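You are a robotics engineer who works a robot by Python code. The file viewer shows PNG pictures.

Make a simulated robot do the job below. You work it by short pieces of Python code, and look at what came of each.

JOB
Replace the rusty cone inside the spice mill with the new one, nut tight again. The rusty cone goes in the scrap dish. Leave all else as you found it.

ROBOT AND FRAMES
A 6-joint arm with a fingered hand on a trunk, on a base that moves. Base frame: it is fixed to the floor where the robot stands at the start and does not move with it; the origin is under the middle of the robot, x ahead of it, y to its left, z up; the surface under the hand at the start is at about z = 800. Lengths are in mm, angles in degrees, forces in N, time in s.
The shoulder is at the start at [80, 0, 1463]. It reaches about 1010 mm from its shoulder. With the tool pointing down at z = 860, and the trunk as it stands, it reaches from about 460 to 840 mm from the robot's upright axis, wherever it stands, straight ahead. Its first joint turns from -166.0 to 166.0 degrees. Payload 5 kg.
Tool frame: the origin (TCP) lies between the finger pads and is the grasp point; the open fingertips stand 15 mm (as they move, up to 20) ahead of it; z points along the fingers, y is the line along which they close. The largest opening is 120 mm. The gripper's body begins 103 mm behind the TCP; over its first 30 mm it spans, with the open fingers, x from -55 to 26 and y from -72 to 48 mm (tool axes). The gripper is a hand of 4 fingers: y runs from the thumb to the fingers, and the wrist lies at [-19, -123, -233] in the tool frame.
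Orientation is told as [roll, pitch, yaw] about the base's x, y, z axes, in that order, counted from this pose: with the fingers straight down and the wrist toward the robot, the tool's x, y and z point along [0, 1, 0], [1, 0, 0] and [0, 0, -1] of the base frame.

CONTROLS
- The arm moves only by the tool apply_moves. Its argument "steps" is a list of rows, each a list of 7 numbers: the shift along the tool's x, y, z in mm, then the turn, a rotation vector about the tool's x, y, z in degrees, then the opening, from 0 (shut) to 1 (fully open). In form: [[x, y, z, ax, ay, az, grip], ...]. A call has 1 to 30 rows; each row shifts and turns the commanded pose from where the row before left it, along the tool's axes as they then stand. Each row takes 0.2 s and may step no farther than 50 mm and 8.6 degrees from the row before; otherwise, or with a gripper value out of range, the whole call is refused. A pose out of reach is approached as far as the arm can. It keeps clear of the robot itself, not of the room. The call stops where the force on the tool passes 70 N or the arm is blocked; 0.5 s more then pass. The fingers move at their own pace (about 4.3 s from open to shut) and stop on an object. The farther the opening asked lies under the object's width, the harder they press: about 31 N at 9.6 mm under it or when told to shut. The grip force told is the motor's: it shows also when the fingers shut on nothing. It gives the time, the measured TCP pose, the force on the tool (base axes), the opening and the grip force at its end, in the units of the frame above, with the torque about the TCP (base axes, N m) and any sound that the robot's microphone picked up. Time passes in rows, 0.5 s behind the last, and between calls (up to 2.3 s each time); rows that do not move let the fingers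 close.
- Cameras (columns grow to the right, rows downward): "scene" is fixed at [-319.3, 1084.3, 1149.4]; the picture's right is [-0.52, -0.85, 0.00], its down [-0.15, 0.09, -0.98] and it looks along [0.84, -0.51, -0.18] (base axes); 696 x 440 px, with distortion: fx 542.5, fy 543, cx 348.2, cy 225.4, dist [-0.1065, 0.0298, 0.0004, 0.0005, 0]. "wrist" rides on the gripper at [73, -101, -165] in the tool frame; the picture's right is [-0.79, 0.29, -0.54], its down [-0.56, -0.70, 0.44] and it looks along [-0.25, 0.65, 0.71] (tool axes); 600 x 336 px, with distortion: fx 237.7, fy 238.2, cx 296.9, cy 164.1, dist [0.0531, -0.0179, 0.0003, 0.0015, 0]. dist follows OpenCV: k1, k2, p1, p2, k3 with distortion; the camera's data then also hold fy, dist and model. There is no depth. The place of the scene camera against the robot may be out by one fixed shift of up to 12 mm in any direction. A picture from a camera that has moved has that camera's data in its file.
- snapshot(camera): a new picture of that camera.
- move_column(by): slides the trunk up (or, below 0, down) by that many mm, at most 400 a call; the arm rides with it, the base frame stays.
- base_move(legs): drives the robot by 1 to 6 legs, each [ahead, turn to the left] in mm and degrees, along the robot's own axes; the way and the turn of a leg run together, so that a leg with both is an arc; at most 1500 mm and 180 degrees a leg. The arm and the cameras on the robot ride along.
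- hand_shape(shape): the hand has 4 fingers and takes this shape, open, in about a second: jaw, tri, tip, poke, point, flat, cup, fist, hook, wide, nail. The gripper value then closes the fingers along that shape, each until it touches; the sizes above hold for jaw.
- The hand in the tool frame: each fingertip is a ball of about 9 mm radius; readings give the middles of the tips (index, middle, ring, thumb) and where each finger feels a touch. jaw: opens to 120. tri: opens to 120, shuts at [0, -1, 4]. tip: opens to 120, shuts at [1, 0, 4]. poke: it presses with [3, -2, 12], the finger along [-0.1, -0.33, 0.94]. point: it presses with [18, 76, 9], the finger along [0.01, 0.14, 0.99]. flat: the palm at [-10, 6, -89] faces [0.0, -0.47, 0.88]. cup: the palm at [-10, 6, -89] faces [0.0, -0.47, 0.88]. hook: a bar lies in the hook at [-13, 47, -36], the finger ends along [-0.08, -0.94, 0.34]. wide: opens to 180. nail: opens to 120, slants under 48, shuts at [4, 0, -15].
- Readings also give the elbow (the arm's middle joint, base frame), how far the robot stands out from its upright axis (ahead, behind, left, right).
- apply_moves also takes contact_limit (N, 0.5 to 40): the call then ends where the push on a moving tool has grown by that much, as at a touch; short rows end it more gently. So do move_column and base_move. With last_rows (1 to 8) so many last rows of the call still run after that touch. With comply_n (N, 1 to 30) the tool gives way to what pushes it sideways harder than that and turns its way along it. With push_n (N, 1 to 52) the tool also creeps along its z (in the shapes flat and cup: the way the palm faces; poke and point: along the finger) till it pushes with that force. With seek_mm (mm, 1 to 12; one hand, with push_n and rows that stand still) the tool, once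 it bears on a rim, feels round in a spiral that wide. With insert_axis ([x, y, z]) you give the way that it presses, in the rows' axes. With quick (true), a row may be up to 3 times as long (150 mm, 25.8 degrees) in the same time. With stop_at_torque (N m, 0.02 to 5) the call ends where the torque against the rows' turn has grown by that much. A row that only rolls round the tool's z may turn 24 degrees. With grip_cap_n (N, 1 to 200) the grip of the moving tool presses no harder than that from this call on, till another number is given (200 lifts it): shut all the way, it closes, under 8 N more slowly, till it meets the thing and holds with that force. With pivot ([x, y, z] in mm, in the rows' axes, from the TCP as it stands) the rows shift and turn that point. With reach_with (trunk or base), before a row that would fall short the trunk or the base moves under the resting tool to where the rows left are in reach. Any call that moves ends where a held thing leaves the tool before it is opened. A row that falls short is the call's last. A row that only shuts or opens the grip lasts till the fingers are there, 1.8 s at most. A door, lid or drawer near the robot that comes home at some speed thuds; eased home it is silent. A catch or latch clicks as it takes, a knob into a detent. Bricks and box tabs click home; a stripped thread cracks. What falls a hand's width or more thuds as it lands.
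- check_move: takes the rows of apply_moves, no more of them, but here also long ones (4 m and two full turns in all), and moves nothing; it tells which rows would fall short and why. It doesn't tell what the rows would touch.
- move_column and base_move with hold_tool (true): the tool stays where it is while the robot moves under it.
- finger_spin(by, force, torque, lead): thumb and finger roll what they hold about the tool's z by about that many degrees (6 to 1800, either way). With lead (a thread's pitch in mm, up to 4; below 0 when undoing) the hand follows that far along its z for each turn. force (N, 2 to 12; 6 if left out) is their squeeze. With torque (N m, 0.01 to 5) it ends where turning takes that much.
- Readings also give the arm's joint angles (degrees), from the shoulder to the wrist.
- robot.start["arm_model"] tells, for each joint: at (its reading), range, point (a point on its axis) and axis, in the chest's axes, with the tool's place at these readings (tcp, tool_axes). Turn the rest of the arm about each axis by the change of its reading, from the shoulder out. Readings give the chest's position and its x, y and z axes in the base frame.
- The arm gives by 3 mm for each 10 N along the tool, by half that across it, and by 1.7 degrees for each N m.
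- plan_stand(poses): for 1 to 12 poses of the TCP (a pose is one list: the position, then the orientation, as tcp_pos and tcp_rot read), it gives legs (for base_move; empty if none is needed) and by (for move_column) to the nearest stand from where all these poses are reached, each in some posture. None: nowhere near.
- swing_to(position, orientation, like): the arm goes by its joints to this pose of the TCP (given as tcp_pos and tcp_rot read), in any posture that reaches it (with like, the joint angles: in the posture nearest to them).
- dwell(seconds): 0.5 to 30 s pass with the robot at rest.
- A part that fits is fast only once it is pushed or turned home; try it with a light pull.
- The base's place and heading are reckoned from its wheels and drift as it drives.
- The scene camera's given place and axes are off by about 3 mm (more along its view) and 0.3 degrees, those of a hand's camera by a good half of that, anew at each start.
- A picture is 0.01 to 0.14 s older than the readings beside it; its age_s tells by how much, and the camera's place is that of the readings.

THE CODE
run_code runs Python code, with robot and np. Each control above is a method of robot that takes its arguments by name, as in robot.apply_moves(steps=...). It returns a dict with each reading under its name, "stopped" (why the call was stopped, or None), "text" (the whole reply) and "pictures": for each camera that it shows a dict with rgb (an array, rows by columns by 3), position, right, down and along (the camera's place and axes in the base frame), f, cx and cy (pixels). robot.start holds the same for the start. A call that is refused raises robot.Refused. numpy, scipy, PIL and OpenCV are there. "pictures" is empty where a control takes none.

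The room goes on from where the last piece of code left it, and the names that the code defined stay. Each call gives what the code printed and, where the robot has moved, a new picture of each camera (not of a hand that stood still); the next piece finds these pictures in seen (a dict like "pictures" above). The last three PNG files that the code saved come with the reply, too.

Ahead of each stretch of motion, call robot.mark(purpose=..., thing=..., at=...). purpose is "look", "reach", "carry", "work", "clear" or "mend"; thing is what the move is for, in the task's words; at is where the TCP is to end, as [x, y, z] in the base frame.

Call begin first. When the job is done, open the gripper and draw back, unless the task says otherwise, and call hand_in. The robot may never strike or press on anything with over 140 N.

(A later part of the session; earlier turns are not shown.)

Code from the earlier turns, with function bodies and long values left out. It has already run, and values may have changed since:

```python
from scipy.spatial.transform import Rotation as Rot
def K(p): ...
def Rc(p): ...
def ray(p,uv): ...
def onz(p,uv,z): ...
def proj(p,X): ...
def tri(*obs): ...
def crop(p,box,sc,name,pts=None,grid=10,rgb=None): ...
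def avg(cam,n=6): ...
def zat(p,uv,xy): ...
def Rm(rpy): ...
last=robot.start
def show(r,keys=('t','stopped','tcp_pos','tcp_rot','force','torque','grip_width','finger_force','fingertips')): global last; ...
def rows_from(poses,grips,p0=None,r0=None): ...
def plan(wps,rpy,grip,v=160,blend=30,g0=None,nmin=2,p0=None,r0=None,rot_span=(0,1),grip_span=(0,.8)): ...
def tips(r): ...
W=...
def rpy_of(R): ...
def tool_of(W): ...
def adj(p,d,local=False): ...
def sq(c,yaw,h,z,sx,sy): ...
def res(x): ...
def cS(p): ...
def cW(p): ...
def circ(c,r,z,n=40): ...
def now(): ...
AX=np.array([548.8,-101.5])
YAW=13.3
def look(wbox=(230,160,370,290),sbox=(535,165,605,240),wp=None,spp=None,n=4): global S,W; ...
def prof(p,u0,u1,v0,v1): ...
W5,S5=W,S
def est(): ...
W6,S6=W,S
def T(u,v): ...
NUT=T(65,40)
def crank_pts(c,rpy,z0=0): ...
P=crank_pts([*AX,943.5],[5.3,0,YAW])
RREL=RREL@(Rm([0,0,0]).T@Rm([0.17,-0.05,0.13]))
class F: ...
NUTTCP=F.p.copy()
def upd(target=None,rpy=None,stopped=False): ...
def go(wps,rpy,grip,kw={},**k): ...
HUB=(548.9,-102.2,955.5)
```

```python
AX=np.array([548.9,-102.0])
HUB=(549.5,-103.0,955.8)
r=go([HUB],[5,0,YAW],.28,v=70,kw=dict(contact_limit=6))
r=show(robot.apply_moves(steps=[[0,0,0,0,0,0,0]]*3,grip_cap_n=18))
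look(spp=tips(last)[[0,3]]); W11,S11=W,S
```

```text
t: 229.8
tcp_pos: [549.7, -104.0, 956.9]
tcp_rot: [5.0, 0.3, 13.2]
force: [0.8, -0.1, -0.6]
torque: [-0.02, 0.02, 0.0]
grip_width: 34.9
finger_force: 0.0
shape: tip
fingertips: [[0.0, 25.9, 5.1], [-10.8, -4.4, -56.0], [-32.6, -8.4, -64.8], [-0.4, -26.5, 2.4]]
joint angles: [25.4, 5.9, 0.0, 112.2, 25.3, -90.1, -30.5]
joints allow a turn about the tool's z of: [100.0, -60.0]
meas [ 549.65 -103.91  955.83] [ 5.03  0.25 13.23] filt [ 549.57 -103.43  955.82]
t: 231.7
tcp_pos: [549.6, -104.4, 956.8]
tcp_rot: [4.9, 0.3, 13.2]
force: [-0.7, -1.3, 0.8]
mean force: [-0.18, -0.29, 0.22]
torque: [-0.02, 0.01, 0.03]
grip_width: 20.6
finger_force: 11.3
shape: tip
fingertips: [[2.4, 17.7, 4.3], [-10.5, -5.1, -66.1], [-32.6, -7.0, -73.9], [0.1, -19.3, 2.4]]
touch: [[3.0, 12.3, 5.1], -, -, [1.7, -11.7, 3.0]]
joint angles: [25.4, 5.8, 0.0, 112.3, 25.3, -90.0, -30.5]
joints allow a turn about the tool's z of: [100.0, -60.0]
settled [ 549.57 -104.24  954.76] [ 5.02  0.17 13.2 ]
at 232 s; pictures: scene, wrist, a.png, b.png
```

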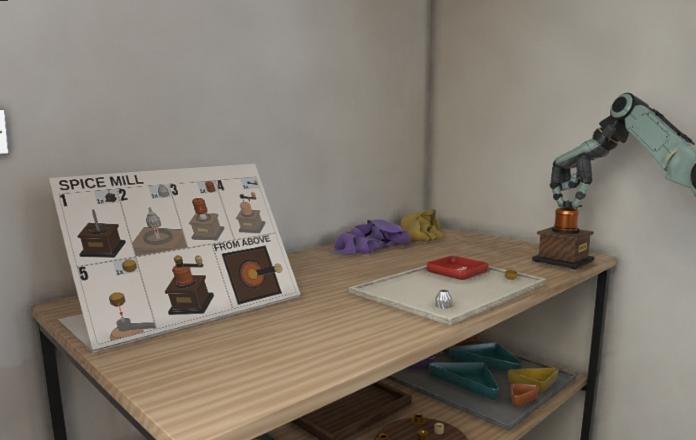

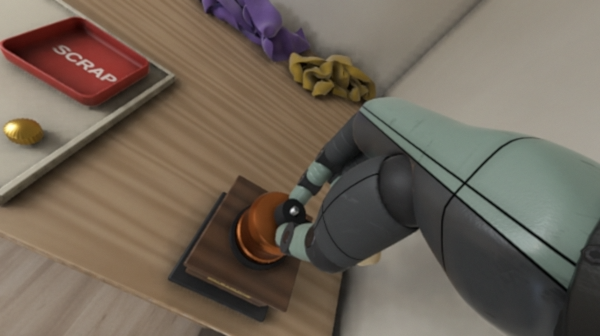

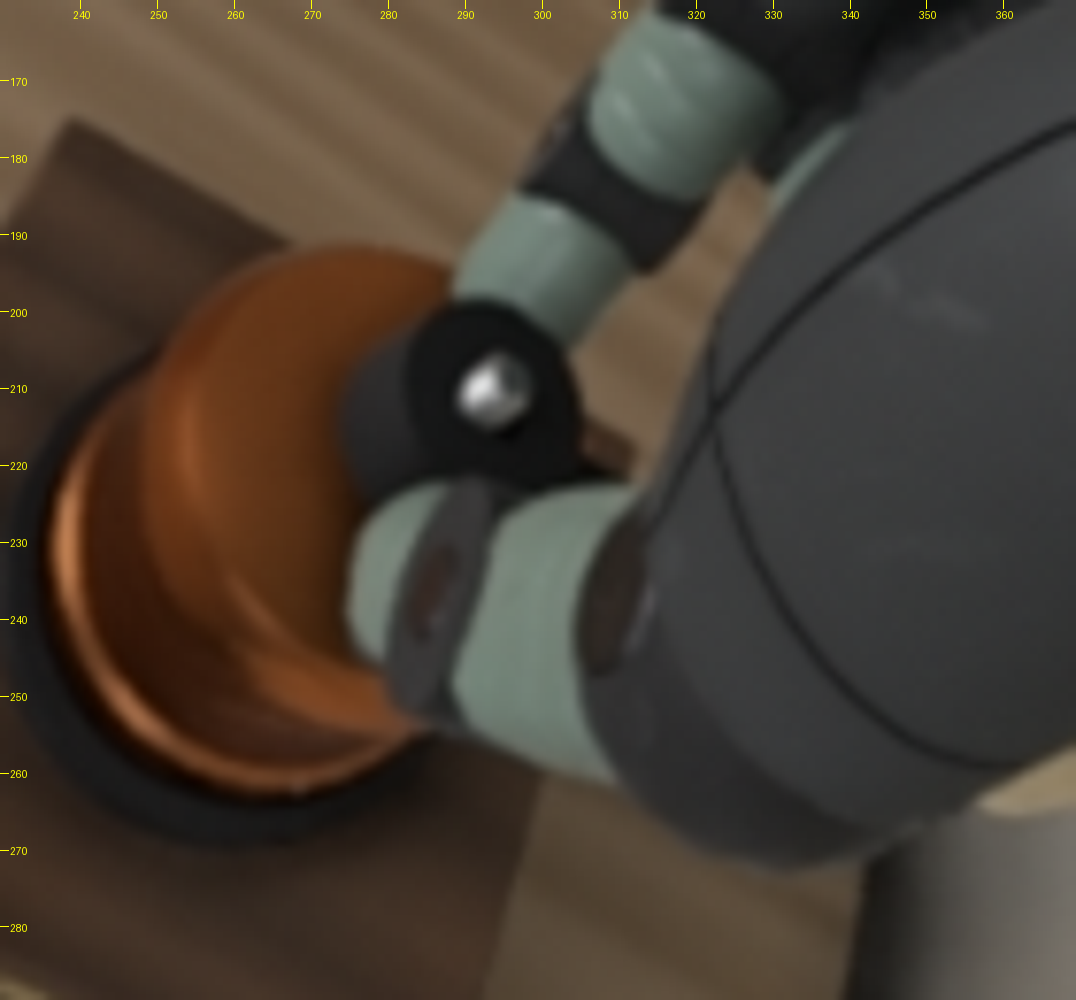

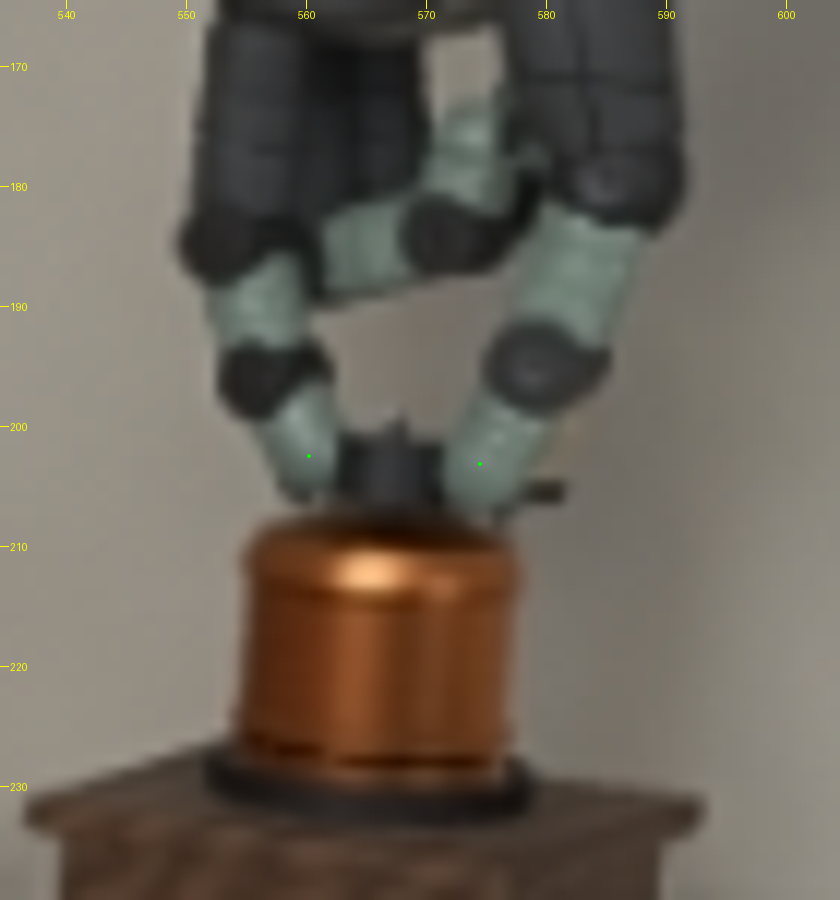

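```python
upd(F.p,F.r)
CR=T(65,160)
robot.mark(purpose='carry',thing='crank',at=[*map(float,CR),823])
q=F.p+[-.1,.5,0]
r=go([(q[0],q[1],958.5),(q[0],q[1],985)],[0,0,YAW],0,v=30,blend=2,rot_span=(0,.12),kw=dict(contact_limit=7),nmin=6) if False else None
poses=[(np.array([*(F.p[:2]+(q[:2]-F.p[:2])*s),F.p[2]+dz]),Rm([5*(1-s),0.25*(1-s),YAW])) for s,dz in[(.4,.7),(.8,2),(1,4.5),(1,9),(1,14),(1,19),(1,24),(1,29)]]
r=show(robot.apply_moves(steps=rows_from(poses,[0]*8,F.p,F.r),contact_limit=7)); upd(poses[-1][0],[0,0,YAW],bool(r['stopped']))
look(wbox=(250,170,390,290)); W12,S12=W,S
```

```text
meas [ 549.58 -104.32  955.78] [ 4.96  0.24 13.2 ] filt [ 549.58 -103.83  955.8 ]
t: 233.7
tcp_pos: [548.6, -103.8, 985.4]
tcp_rot: [0.2, -0.1, 13.3]
force: [-0.1, -0.5, -0.4]
torque: [0.04, 0.01, 0.0]
grip_width: 18.8
finger_force: 17.7
shape: tip
fingertips: [[1.9, 17.5, 3.2], [-11.1, -2.9, -69.2], [-33.4, -5.5, -77.8], [0.1, -19.3, 2.4]]
touch: [[2.6, 12.2, 3.6], -, -, [0.6, -12.1, 3.2]]
joint angles: [23.2, 5.8, 0.0, 118.0, 21.0, -92.3, -29.4]
joints allow a turn about the tool's z of: [100.0, -50.0]
meas [ 548.27 -103.57  985.06] [ 0.25 -0.1  13.19] filt [ 548.94 -103.44  984.91]
settled [ 547.94 -103.33  984.71] [ 0.3  -0.11 13.09]
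at 234 s; pictures: scene, wrist, a.png, b.png
```

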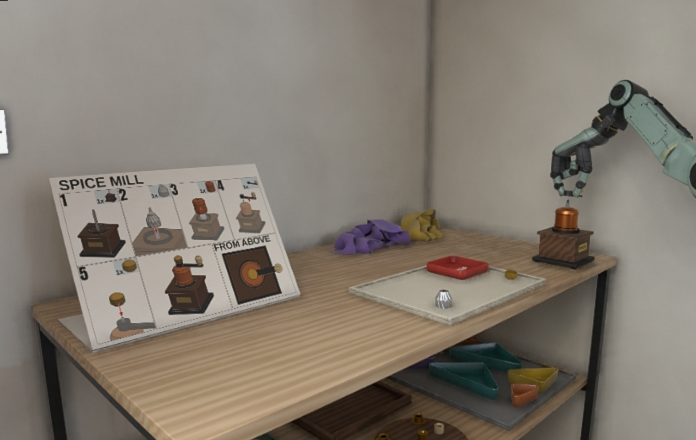

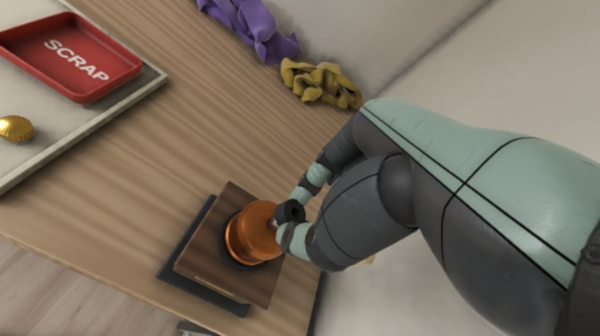

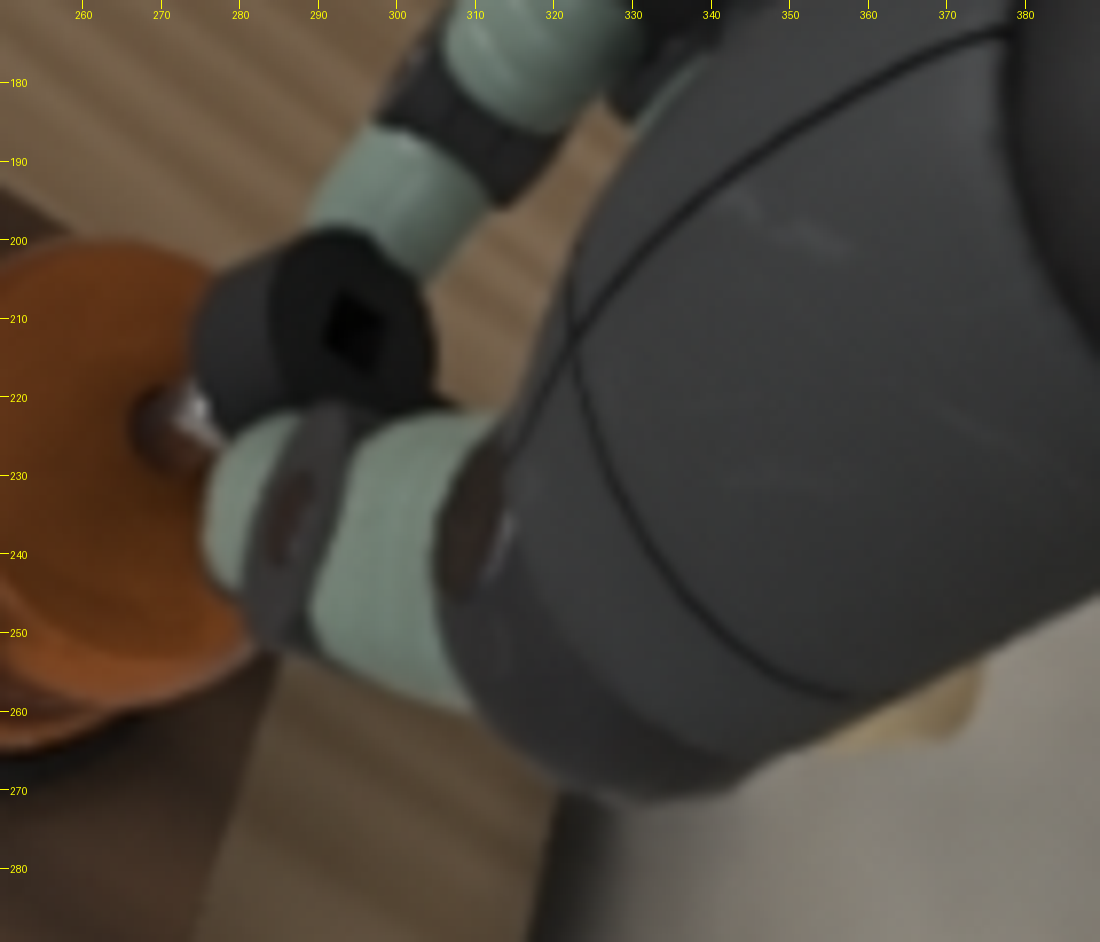

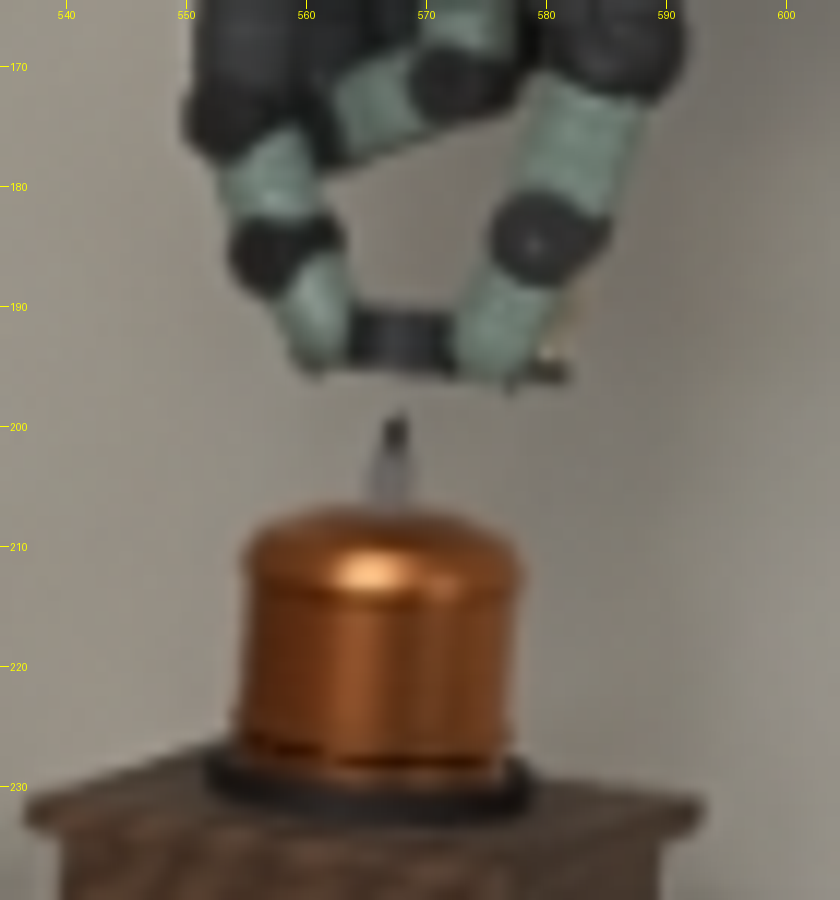

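```python
r=go([(548,-95,1005),(*CR,990),(*CR,860)],[0,0,YAW],0,v=220,blend=90)
look(wbox=(250,170,390,290),sbox=(450,235,530,300)); W13,S13=W,S
```

```text
t: 237.6
tcp_pos: [468.3, 274.8, 859.6]
tcp_rot: [-0.2, 0.0, 13.5]
force: [-0.5, 0.2, -0.6]
torque: [0.03, 0.05, -0.01]
grip_width: 19.5
finger_force: 18.4
shape: tip
fingertips: [[1.3, 17.6, 4.6], [-11.1, -2.9, -69.2], [-33.4, -5.5, -77.8], [1.1, -17.8, 2.1]]
touch: [[2.8, 11.7, 3.9], -, -, [1.7, -10.7, 3.0]]
joint angles: [-39.8, -3.0, 0.0, 106.0, -16.6, -69.8, 27.4]
joints allow a turn about the tool's z of: [80.0, -140.0]
meas [468.85 275.14 859.07] [-0.17  0.01 13.5 ] filt [468.5  275.92 859.59]
settled [469.41 275.48 858.54] [-0.14  0.02 13.5 ]
at 238 s; pictures: scene, wrist, a.png, b.png
```

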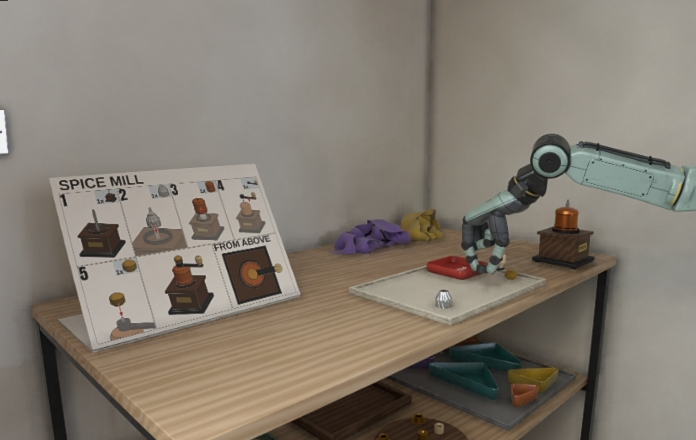

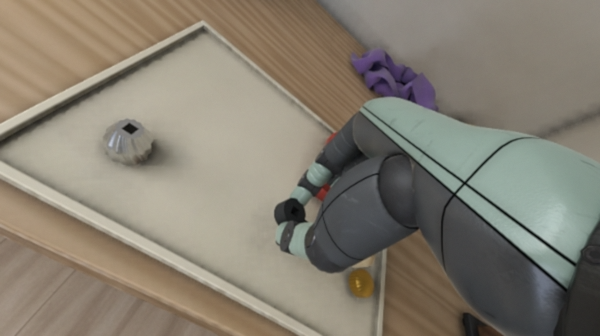

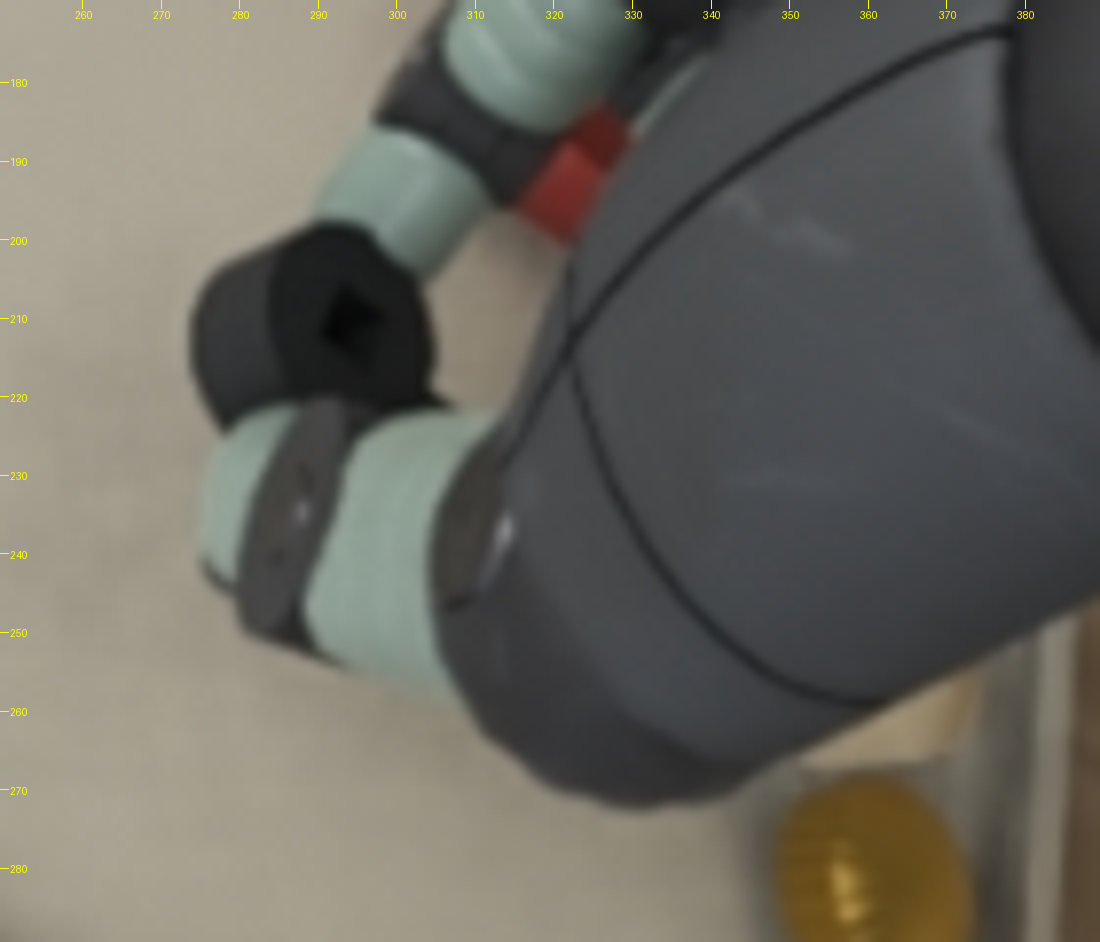

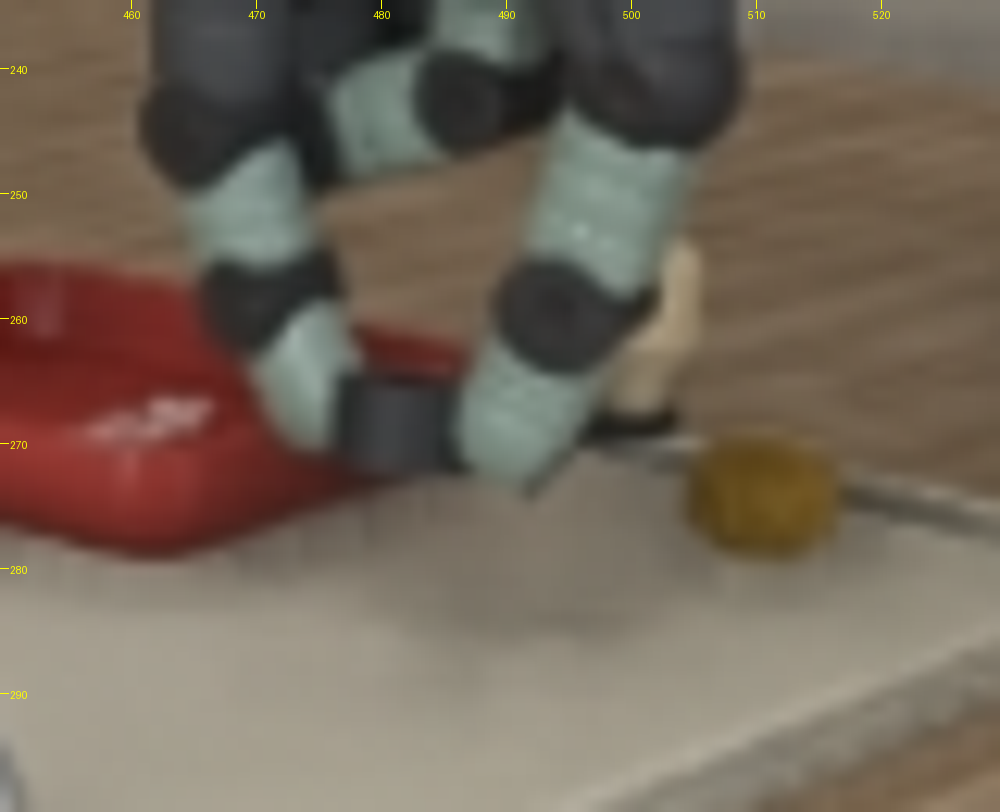

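```python
def down(d_fast,d_slow,g,lim=3.5,step=1.5):
    n=max(1,int(np.ceil(d_fast/5))); m=int(np.ceil(d_slow/step))
    tgt=F.p-[0,0,d_fast+m*step]; R=Rm(F.r); e=R.T@[0,0,-1.]
    r=show(robot.apply_moves(steps=[[*map(float,e*d_fast/n),0,0,0,g]]*n+[[*map(float,e*step),0,0,0,g]]*m,contact_limit=lim)); upd(tgt,F.r,bool(r['stopped'])); return r
r=down(28,14,0)
look(wbox=(250,170,390,290),sbox=(450,245,530,310)); W14,S14=W,S
```

```text
t: 240.9
tcp_pos: [468.5, 276.3, 823.2]
tcp_rot: [-0.2, -0.1, 13.5]
force: [0.2, 0.4, 1.0]
torque: [0.01, -0.02, 0.0]
grip_width: 19.2
finger_force: 18.1
shape: tip
fingertips: [[1.3, 17.6, 4.6], [-11.1, -2.9, -69.2], [-33.4, -5.5, -77.8], [-0.3, -18.0, 3.7]]
touch: [[3.4, 12.3, 5.1], -, -, [2.5, -11.0, 2.8]]
joint angles: [-40.0, -3.3, 0.0, 100.2, -17.6, -64.0, 29.6]
joints allow a turn about the tool's z of: [110.0, -190.0]
stopped in row 14: the force on the tool changed by as much as was asked; the commanded pose now lies on the row's line, as far along as the tool got
meas [468.94 276.57 822.79] [-0.18 -0.07 13.49] filt [468.73 276.25 822.77]
settled [469.38 276.83 822.38] [-0.16 -0.04 13.48]
at 241 s; pictures: scene, wrist, a.png, b.png
```

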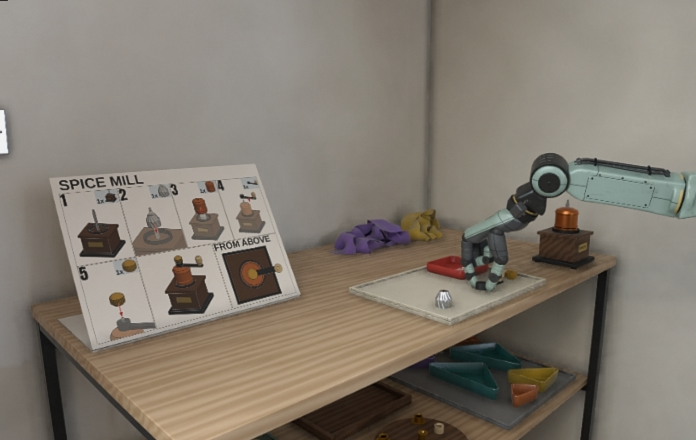

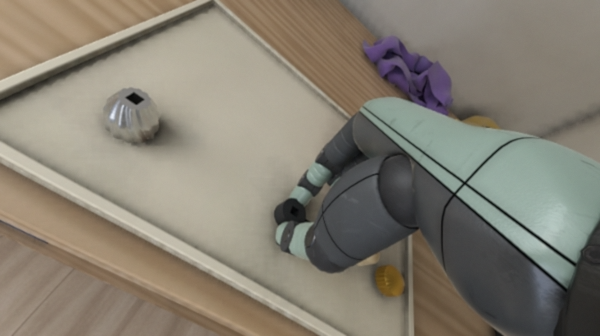

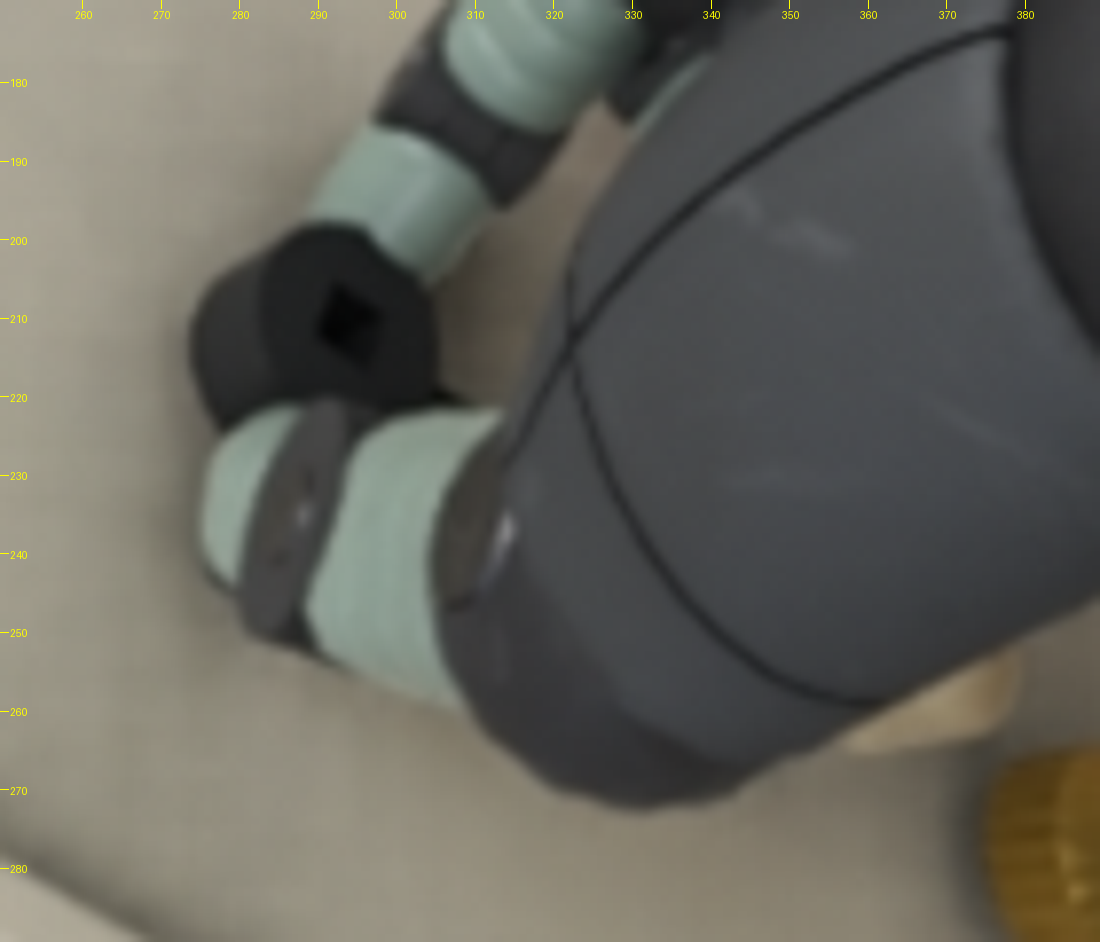

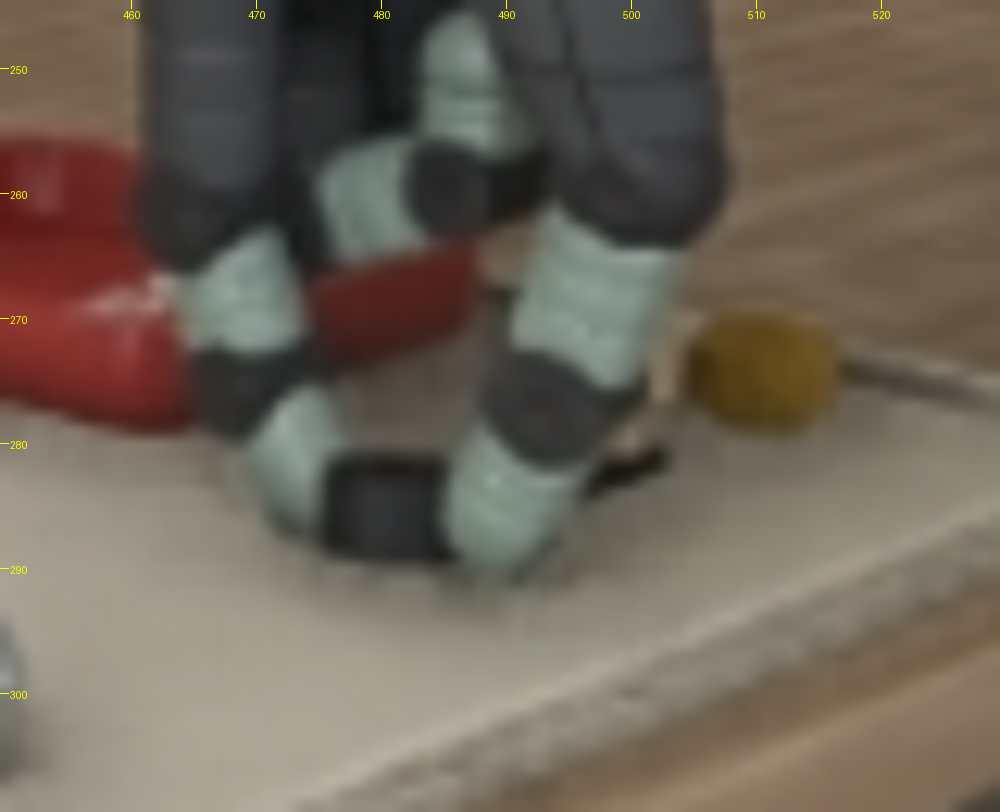

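```python
CRTCP=F.p.copy()
robot.mark(purpose='clear',thing='crank',at=[*map(float,CRTCP)])
r=show(robot.apply_moves(steps=[[0,0,0,0,0,0,.32]]))
W15=cW(avg('wrist',4));S15=cS(avg('scene',4))
robot.mark(purpose='reach',thing='housing over the cone',at=[*map(float,AX),922])
r=go([(*CRTCP[:2],1000),(548.5,-102,1020),(548.5,-102,1000)],[0,0,YAW],.68,v=220,blend=100,g0=.32,grip_span=(.1,1))
show(robot.hand_shape(shape='tri'))
look(wbox=(215,170,335,290)); W16,S16=W,S
crop(W15,(250,170,390,290),7,'c.png')
```

```text
t: 242.6
tcp_pos: [468.4, 275.2, 823.4]
tcp_rot: [-0.2, 0.0, 13.5]
force: [0.2, 0.0, 0.9]
mean force: [-0.24, 0.15, 0.5]
torque: [-0.04, -0.04, -0.01]
grip_width: 43.9
finger_force: 0.2
shape: tip
fingertips: [[0.0, 33.3, 4.8], [-10.6, -4.6, -56.2], [-32.9, -7.4, -65.8], [0.3, -30.7, 2.1]]
touch: [[2.3, 35.2, 16.3], -, -, -]
joint angles: [-40.0, -3.5, 0.0, 100.3, -17.6, -64.0, 29.5]
joints allow a turn about the tool's z of: [110.0, -190.0]
t: 246.7
tcp_pos: [548.8, -101.6, 1001.3]
tcp_rot: [0.1, -0.1, 13.0]
force: [-0.6, 0.1, -0.4]
torque: [-0.01, 0.0, 0.01]
grip_width: 80.3
finger_force: 0.0
shape: tip
fingertips: [[-0.4, 48.2, 5.2], [-11.0, -5.6, -55.6], [-33.2, -9.1, -65.7], [0.0, -50.9, 3.8]]
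joint angles: [23.0, 6.9, 0.0, 119.6, 21.1, -94.8, -28.3]
joints allow a turn about the tool's z of: [90.0, -50.0]
meas [ 548.27 -102.29 1001.03] [ 0.21 -0.1  13.07] filt [ 548.39 -102.13 1000.59]
t: 247.6
tcp_pos: [548.7, -101.5, 1001.5]
tcp_rot: [0.0, -0.1, 13.0]
force: [0.3, -0.3, 1.2]
torque: [0.0, 0.01, 0.04]
grip_width: 109.8
finger_force: 0.0
shape: tri
fingertips: [[11.1, 64.0, 5.5], [-11.0, 62.3, 5.6], [-33.2, -9.1, -65.7], [-0.5, -70.4, 1.8]]
joint angles: [23.0, 6.8, 0.0, 119.7, 21.0, -94.8, -28.3]
settled [ 547.67 -102.96 1001.04] [ 0.23 -0.13 13.12]
at 248 s; pictures: scene, wrist, a.png, b.png, c.png
```

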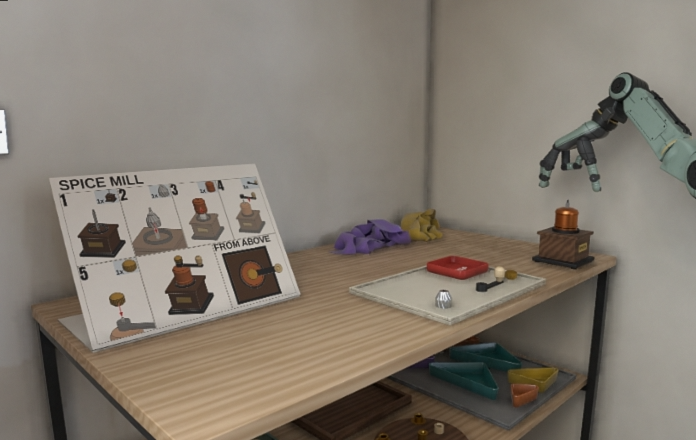

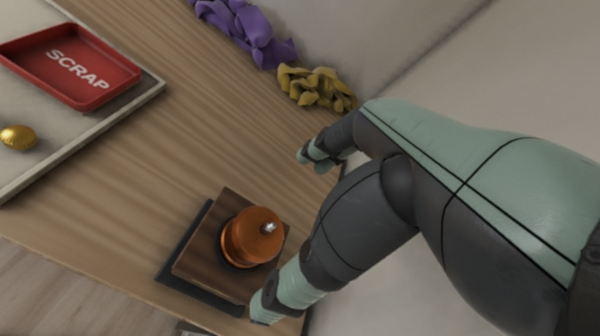

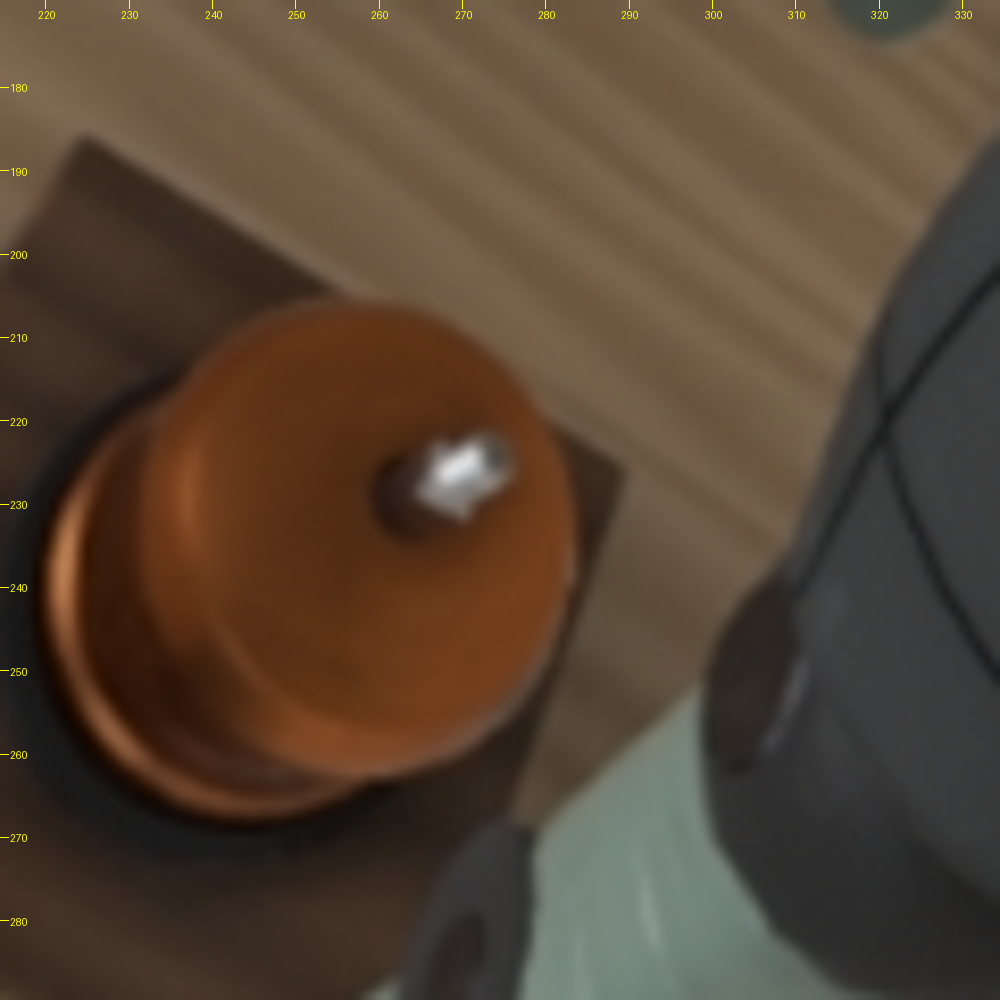

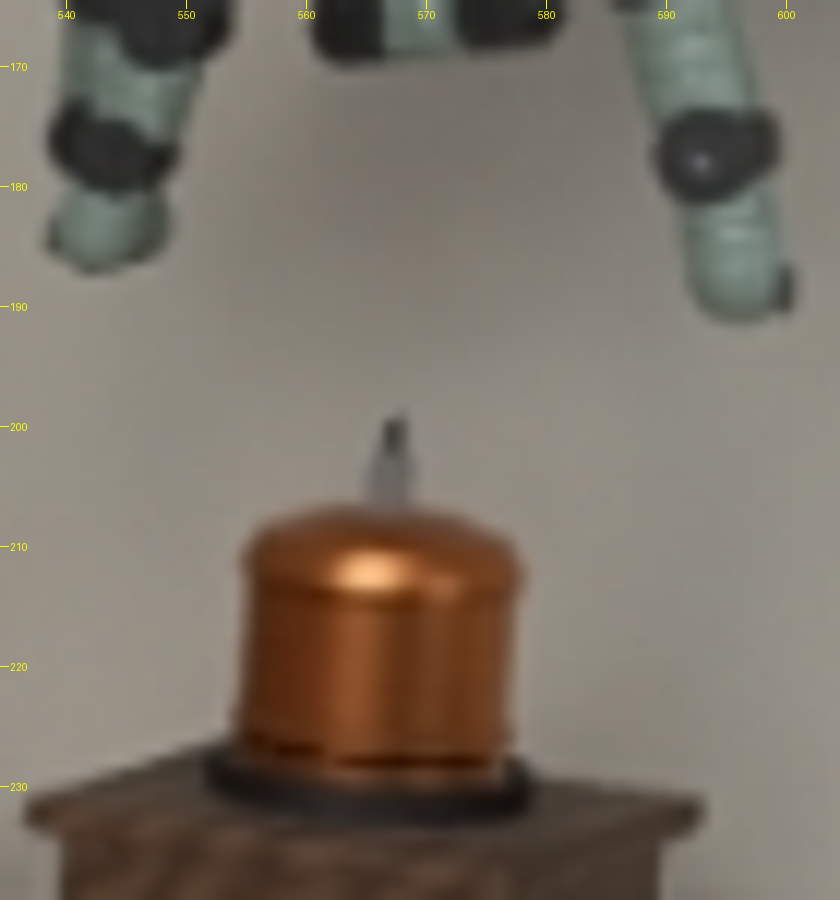

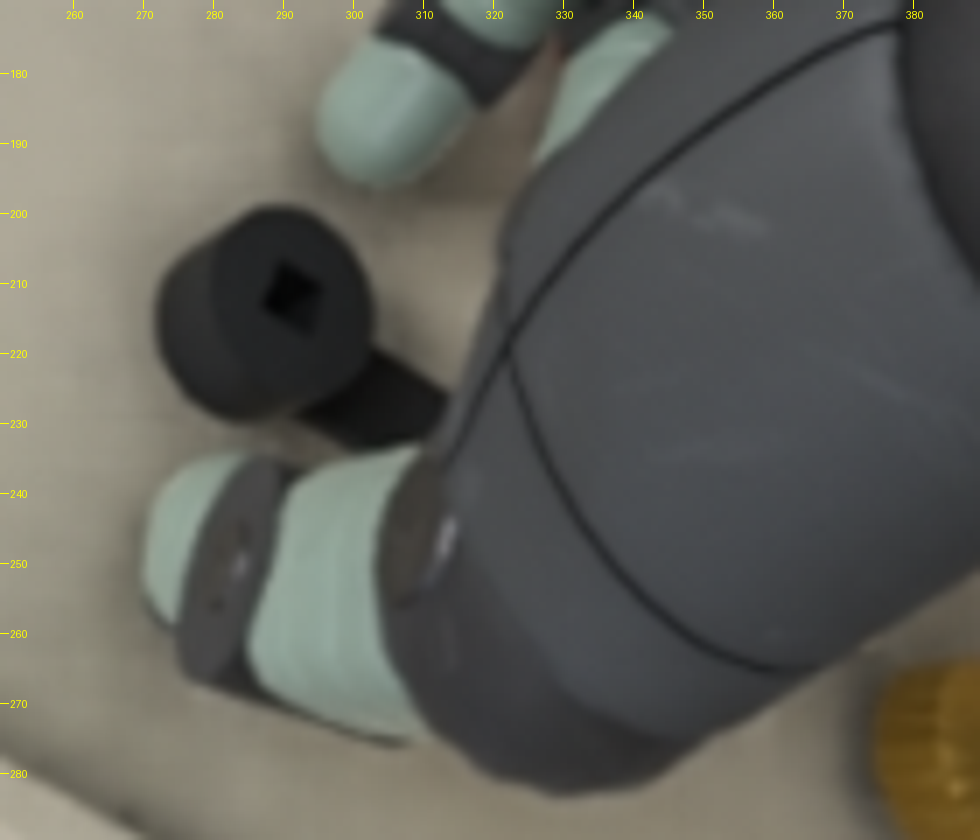

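```python
r=go([(549.0,-102.1,921)],[0,0,YAW],.62,v=80)
r=show(robot.apply_moves(steps=[[0,0,0,0,0,0,0]]*4,grip_cap_n=12))
look(spp=tips(last),sbox=(535,175,605,250)); W17,S17=W,S
```

```text
t: 250.0
tcp_pos: [548.4, -102.6, 922.5]
tcp_rot: [0.0, -0.1, 13.0]
force: [-0.5, -0.1, -0.2]
torque: [0.0, 0.0, 0.01]
grip_width: 74.1
finger_force: 0.1
shape: tri
fingertips: [[11.0, 46.1, 5.1], [-11.7, 46.6, 5.0], [-32.6, -9.1, -65.0], [0.2, -47.0, 3.9]]
joint angles: [23.0, 2.3, 0.0, 110.6, 21.1, -82.1, -33.2]
joints allow a turn about the tool's z of: [110.0, -70.0]
meas [ 548.63 -102.83  921.25] [ 0.08 -0.08 13.09] filt [ 548.83 -102.43  921.12]
t: 252.4
tcp_pos: [548.6, -102.8, 922.7]
tcp_rot: [0.0, 0.0, 13.0]
force: [0.9, -0.3, 0.6]
mean force: [0.56, -0.14, 0.03]
torque: [0.01, 0.01, 0.0]
grip_width: 47.6
finger_force: 12.1
shape: tri
fingertips: [[11.0, 33.0, 4.7], [-12.2, 31.4, 3.5], [-32.9, -7.2, -76.2], [-0.6, -35.3, 3.1]]
touch: [[10.4, 27.2, 4.2], [-7.3, 26.1, 4.5], -, [1.6, -27.9, 2.5]]
joint angles: [23.0, 2.3, 0.0, 110.6, 21.1, -82.2, -33.2]
joints allow a turn about the tool's z of: [110.0, -70.0]
settled [ 548.93 -103.19  920.18] [ 0.15 -0.04 13.2 ]
at 252 s; pictures: scene, wrist, a.png, b.png
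```

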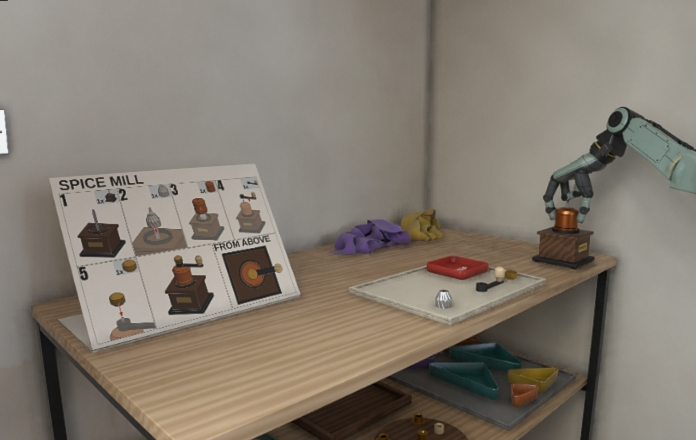

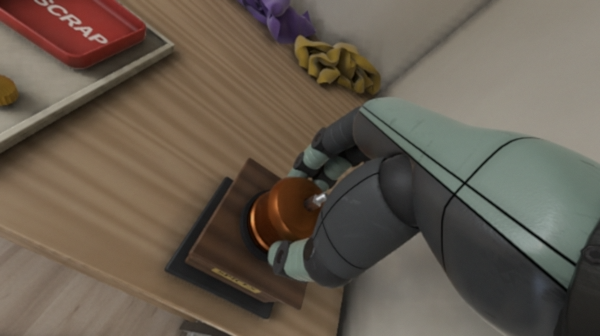

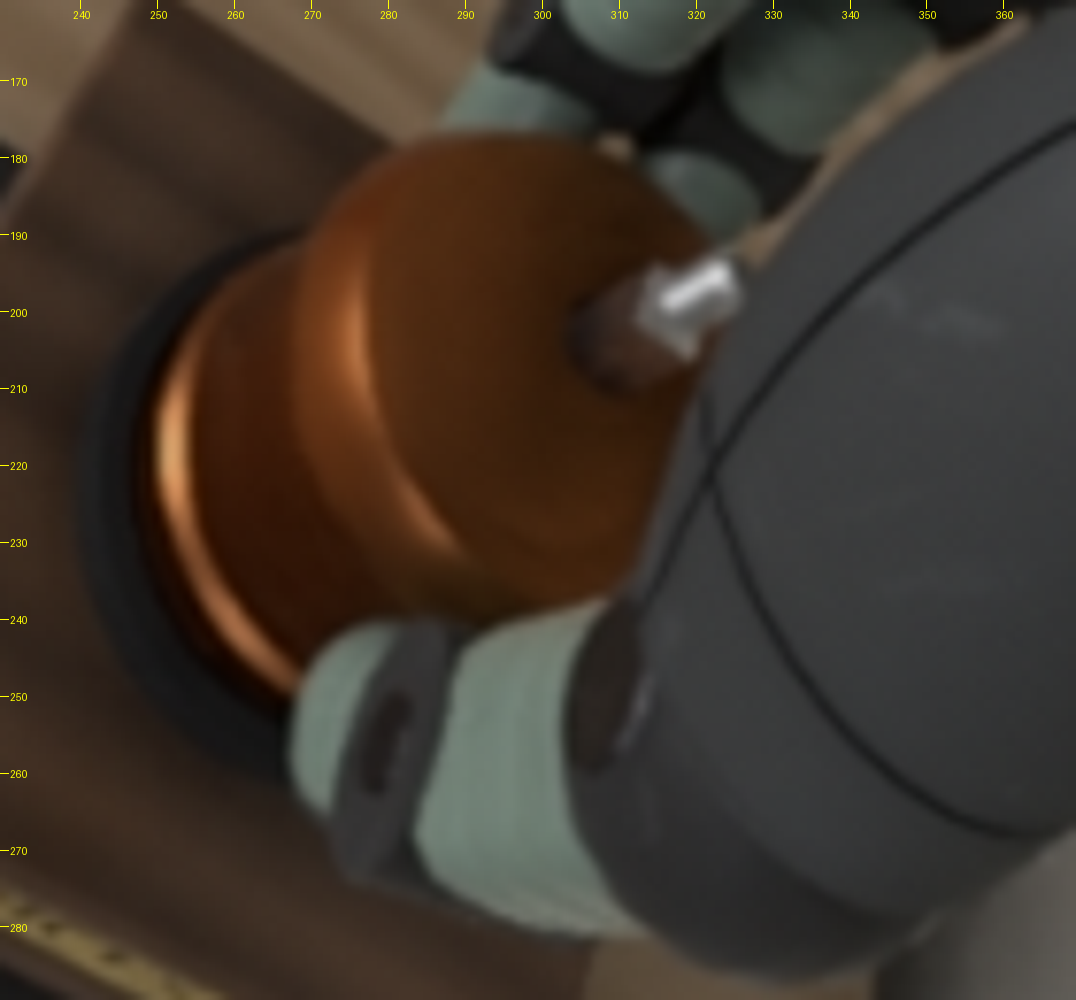

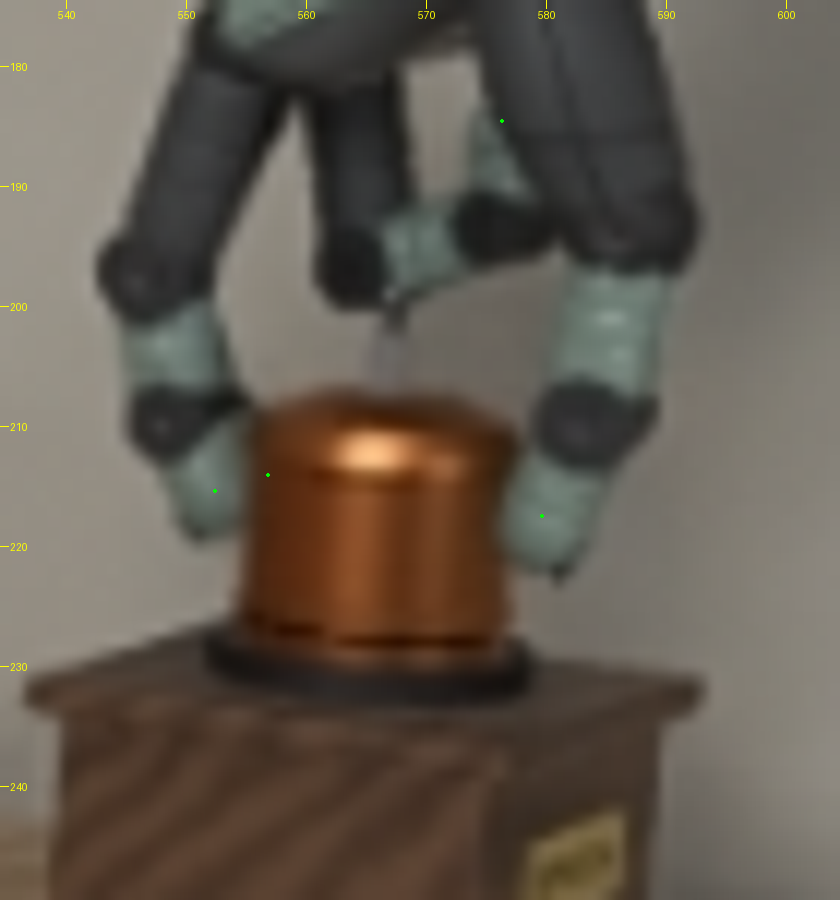

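```python
upd(F.p,F.r); HOME_H=F.p.copy()
HS=T(175,215)
robot.mark(purpose='carry',thing='housing over the cone',at=[*map(float,HS),849])
r=go([F.p+[0,0,95]],[0,0,13.2],0,v=60,kw=dict(contact_limit=8))
look(wbox=(200,165,350,295),sbox=(535,165,605,245)); W18,S18=W,S
```

```text
meas [ 548.76 -102.99  921.44] [ 0.08 -0.02 13.1 ] filt [ 548.8  -102.68  921.26]
t: 256.9
tcp_pos: [546.8, -102.0, 1017.9]
tcp_rot: [0.0, -0.1, 13.0]
force: [0.2, 0.0, -1.3]
torque: [-0.01, 0.0, 0.01]
grip_width: 47.1
finger_force: 12.0
shape: tri
fingertips: [[11.0, 33.0, 4.7], [-11.7, 32.2, 5.4], [-32.7, -3.9, -77.0], [1.0, -34.5, 3.4]]
touch: [[10.8, 27.6, 4.7], [-7.6, 25.2, 5.1], -, [2.0, -28.1, 3.4]]
joint angles: [23.0, 7.9, 0.0, 121.2, 21.1, -97.3, -27.4]
joints allow a turn about the tool's z of: [90.0, -40.0]
meas [ 547.11 -101.68 1017.28] [ 0.11 -0.09 13.06] filt [ 548.06 -102.24 1016.71]
settled [ 547.41 -101.36 1016.66] [ 0.21 -0.07 13.11]
at 257 s; pictures: scene, wrist, a.png, b.png
```

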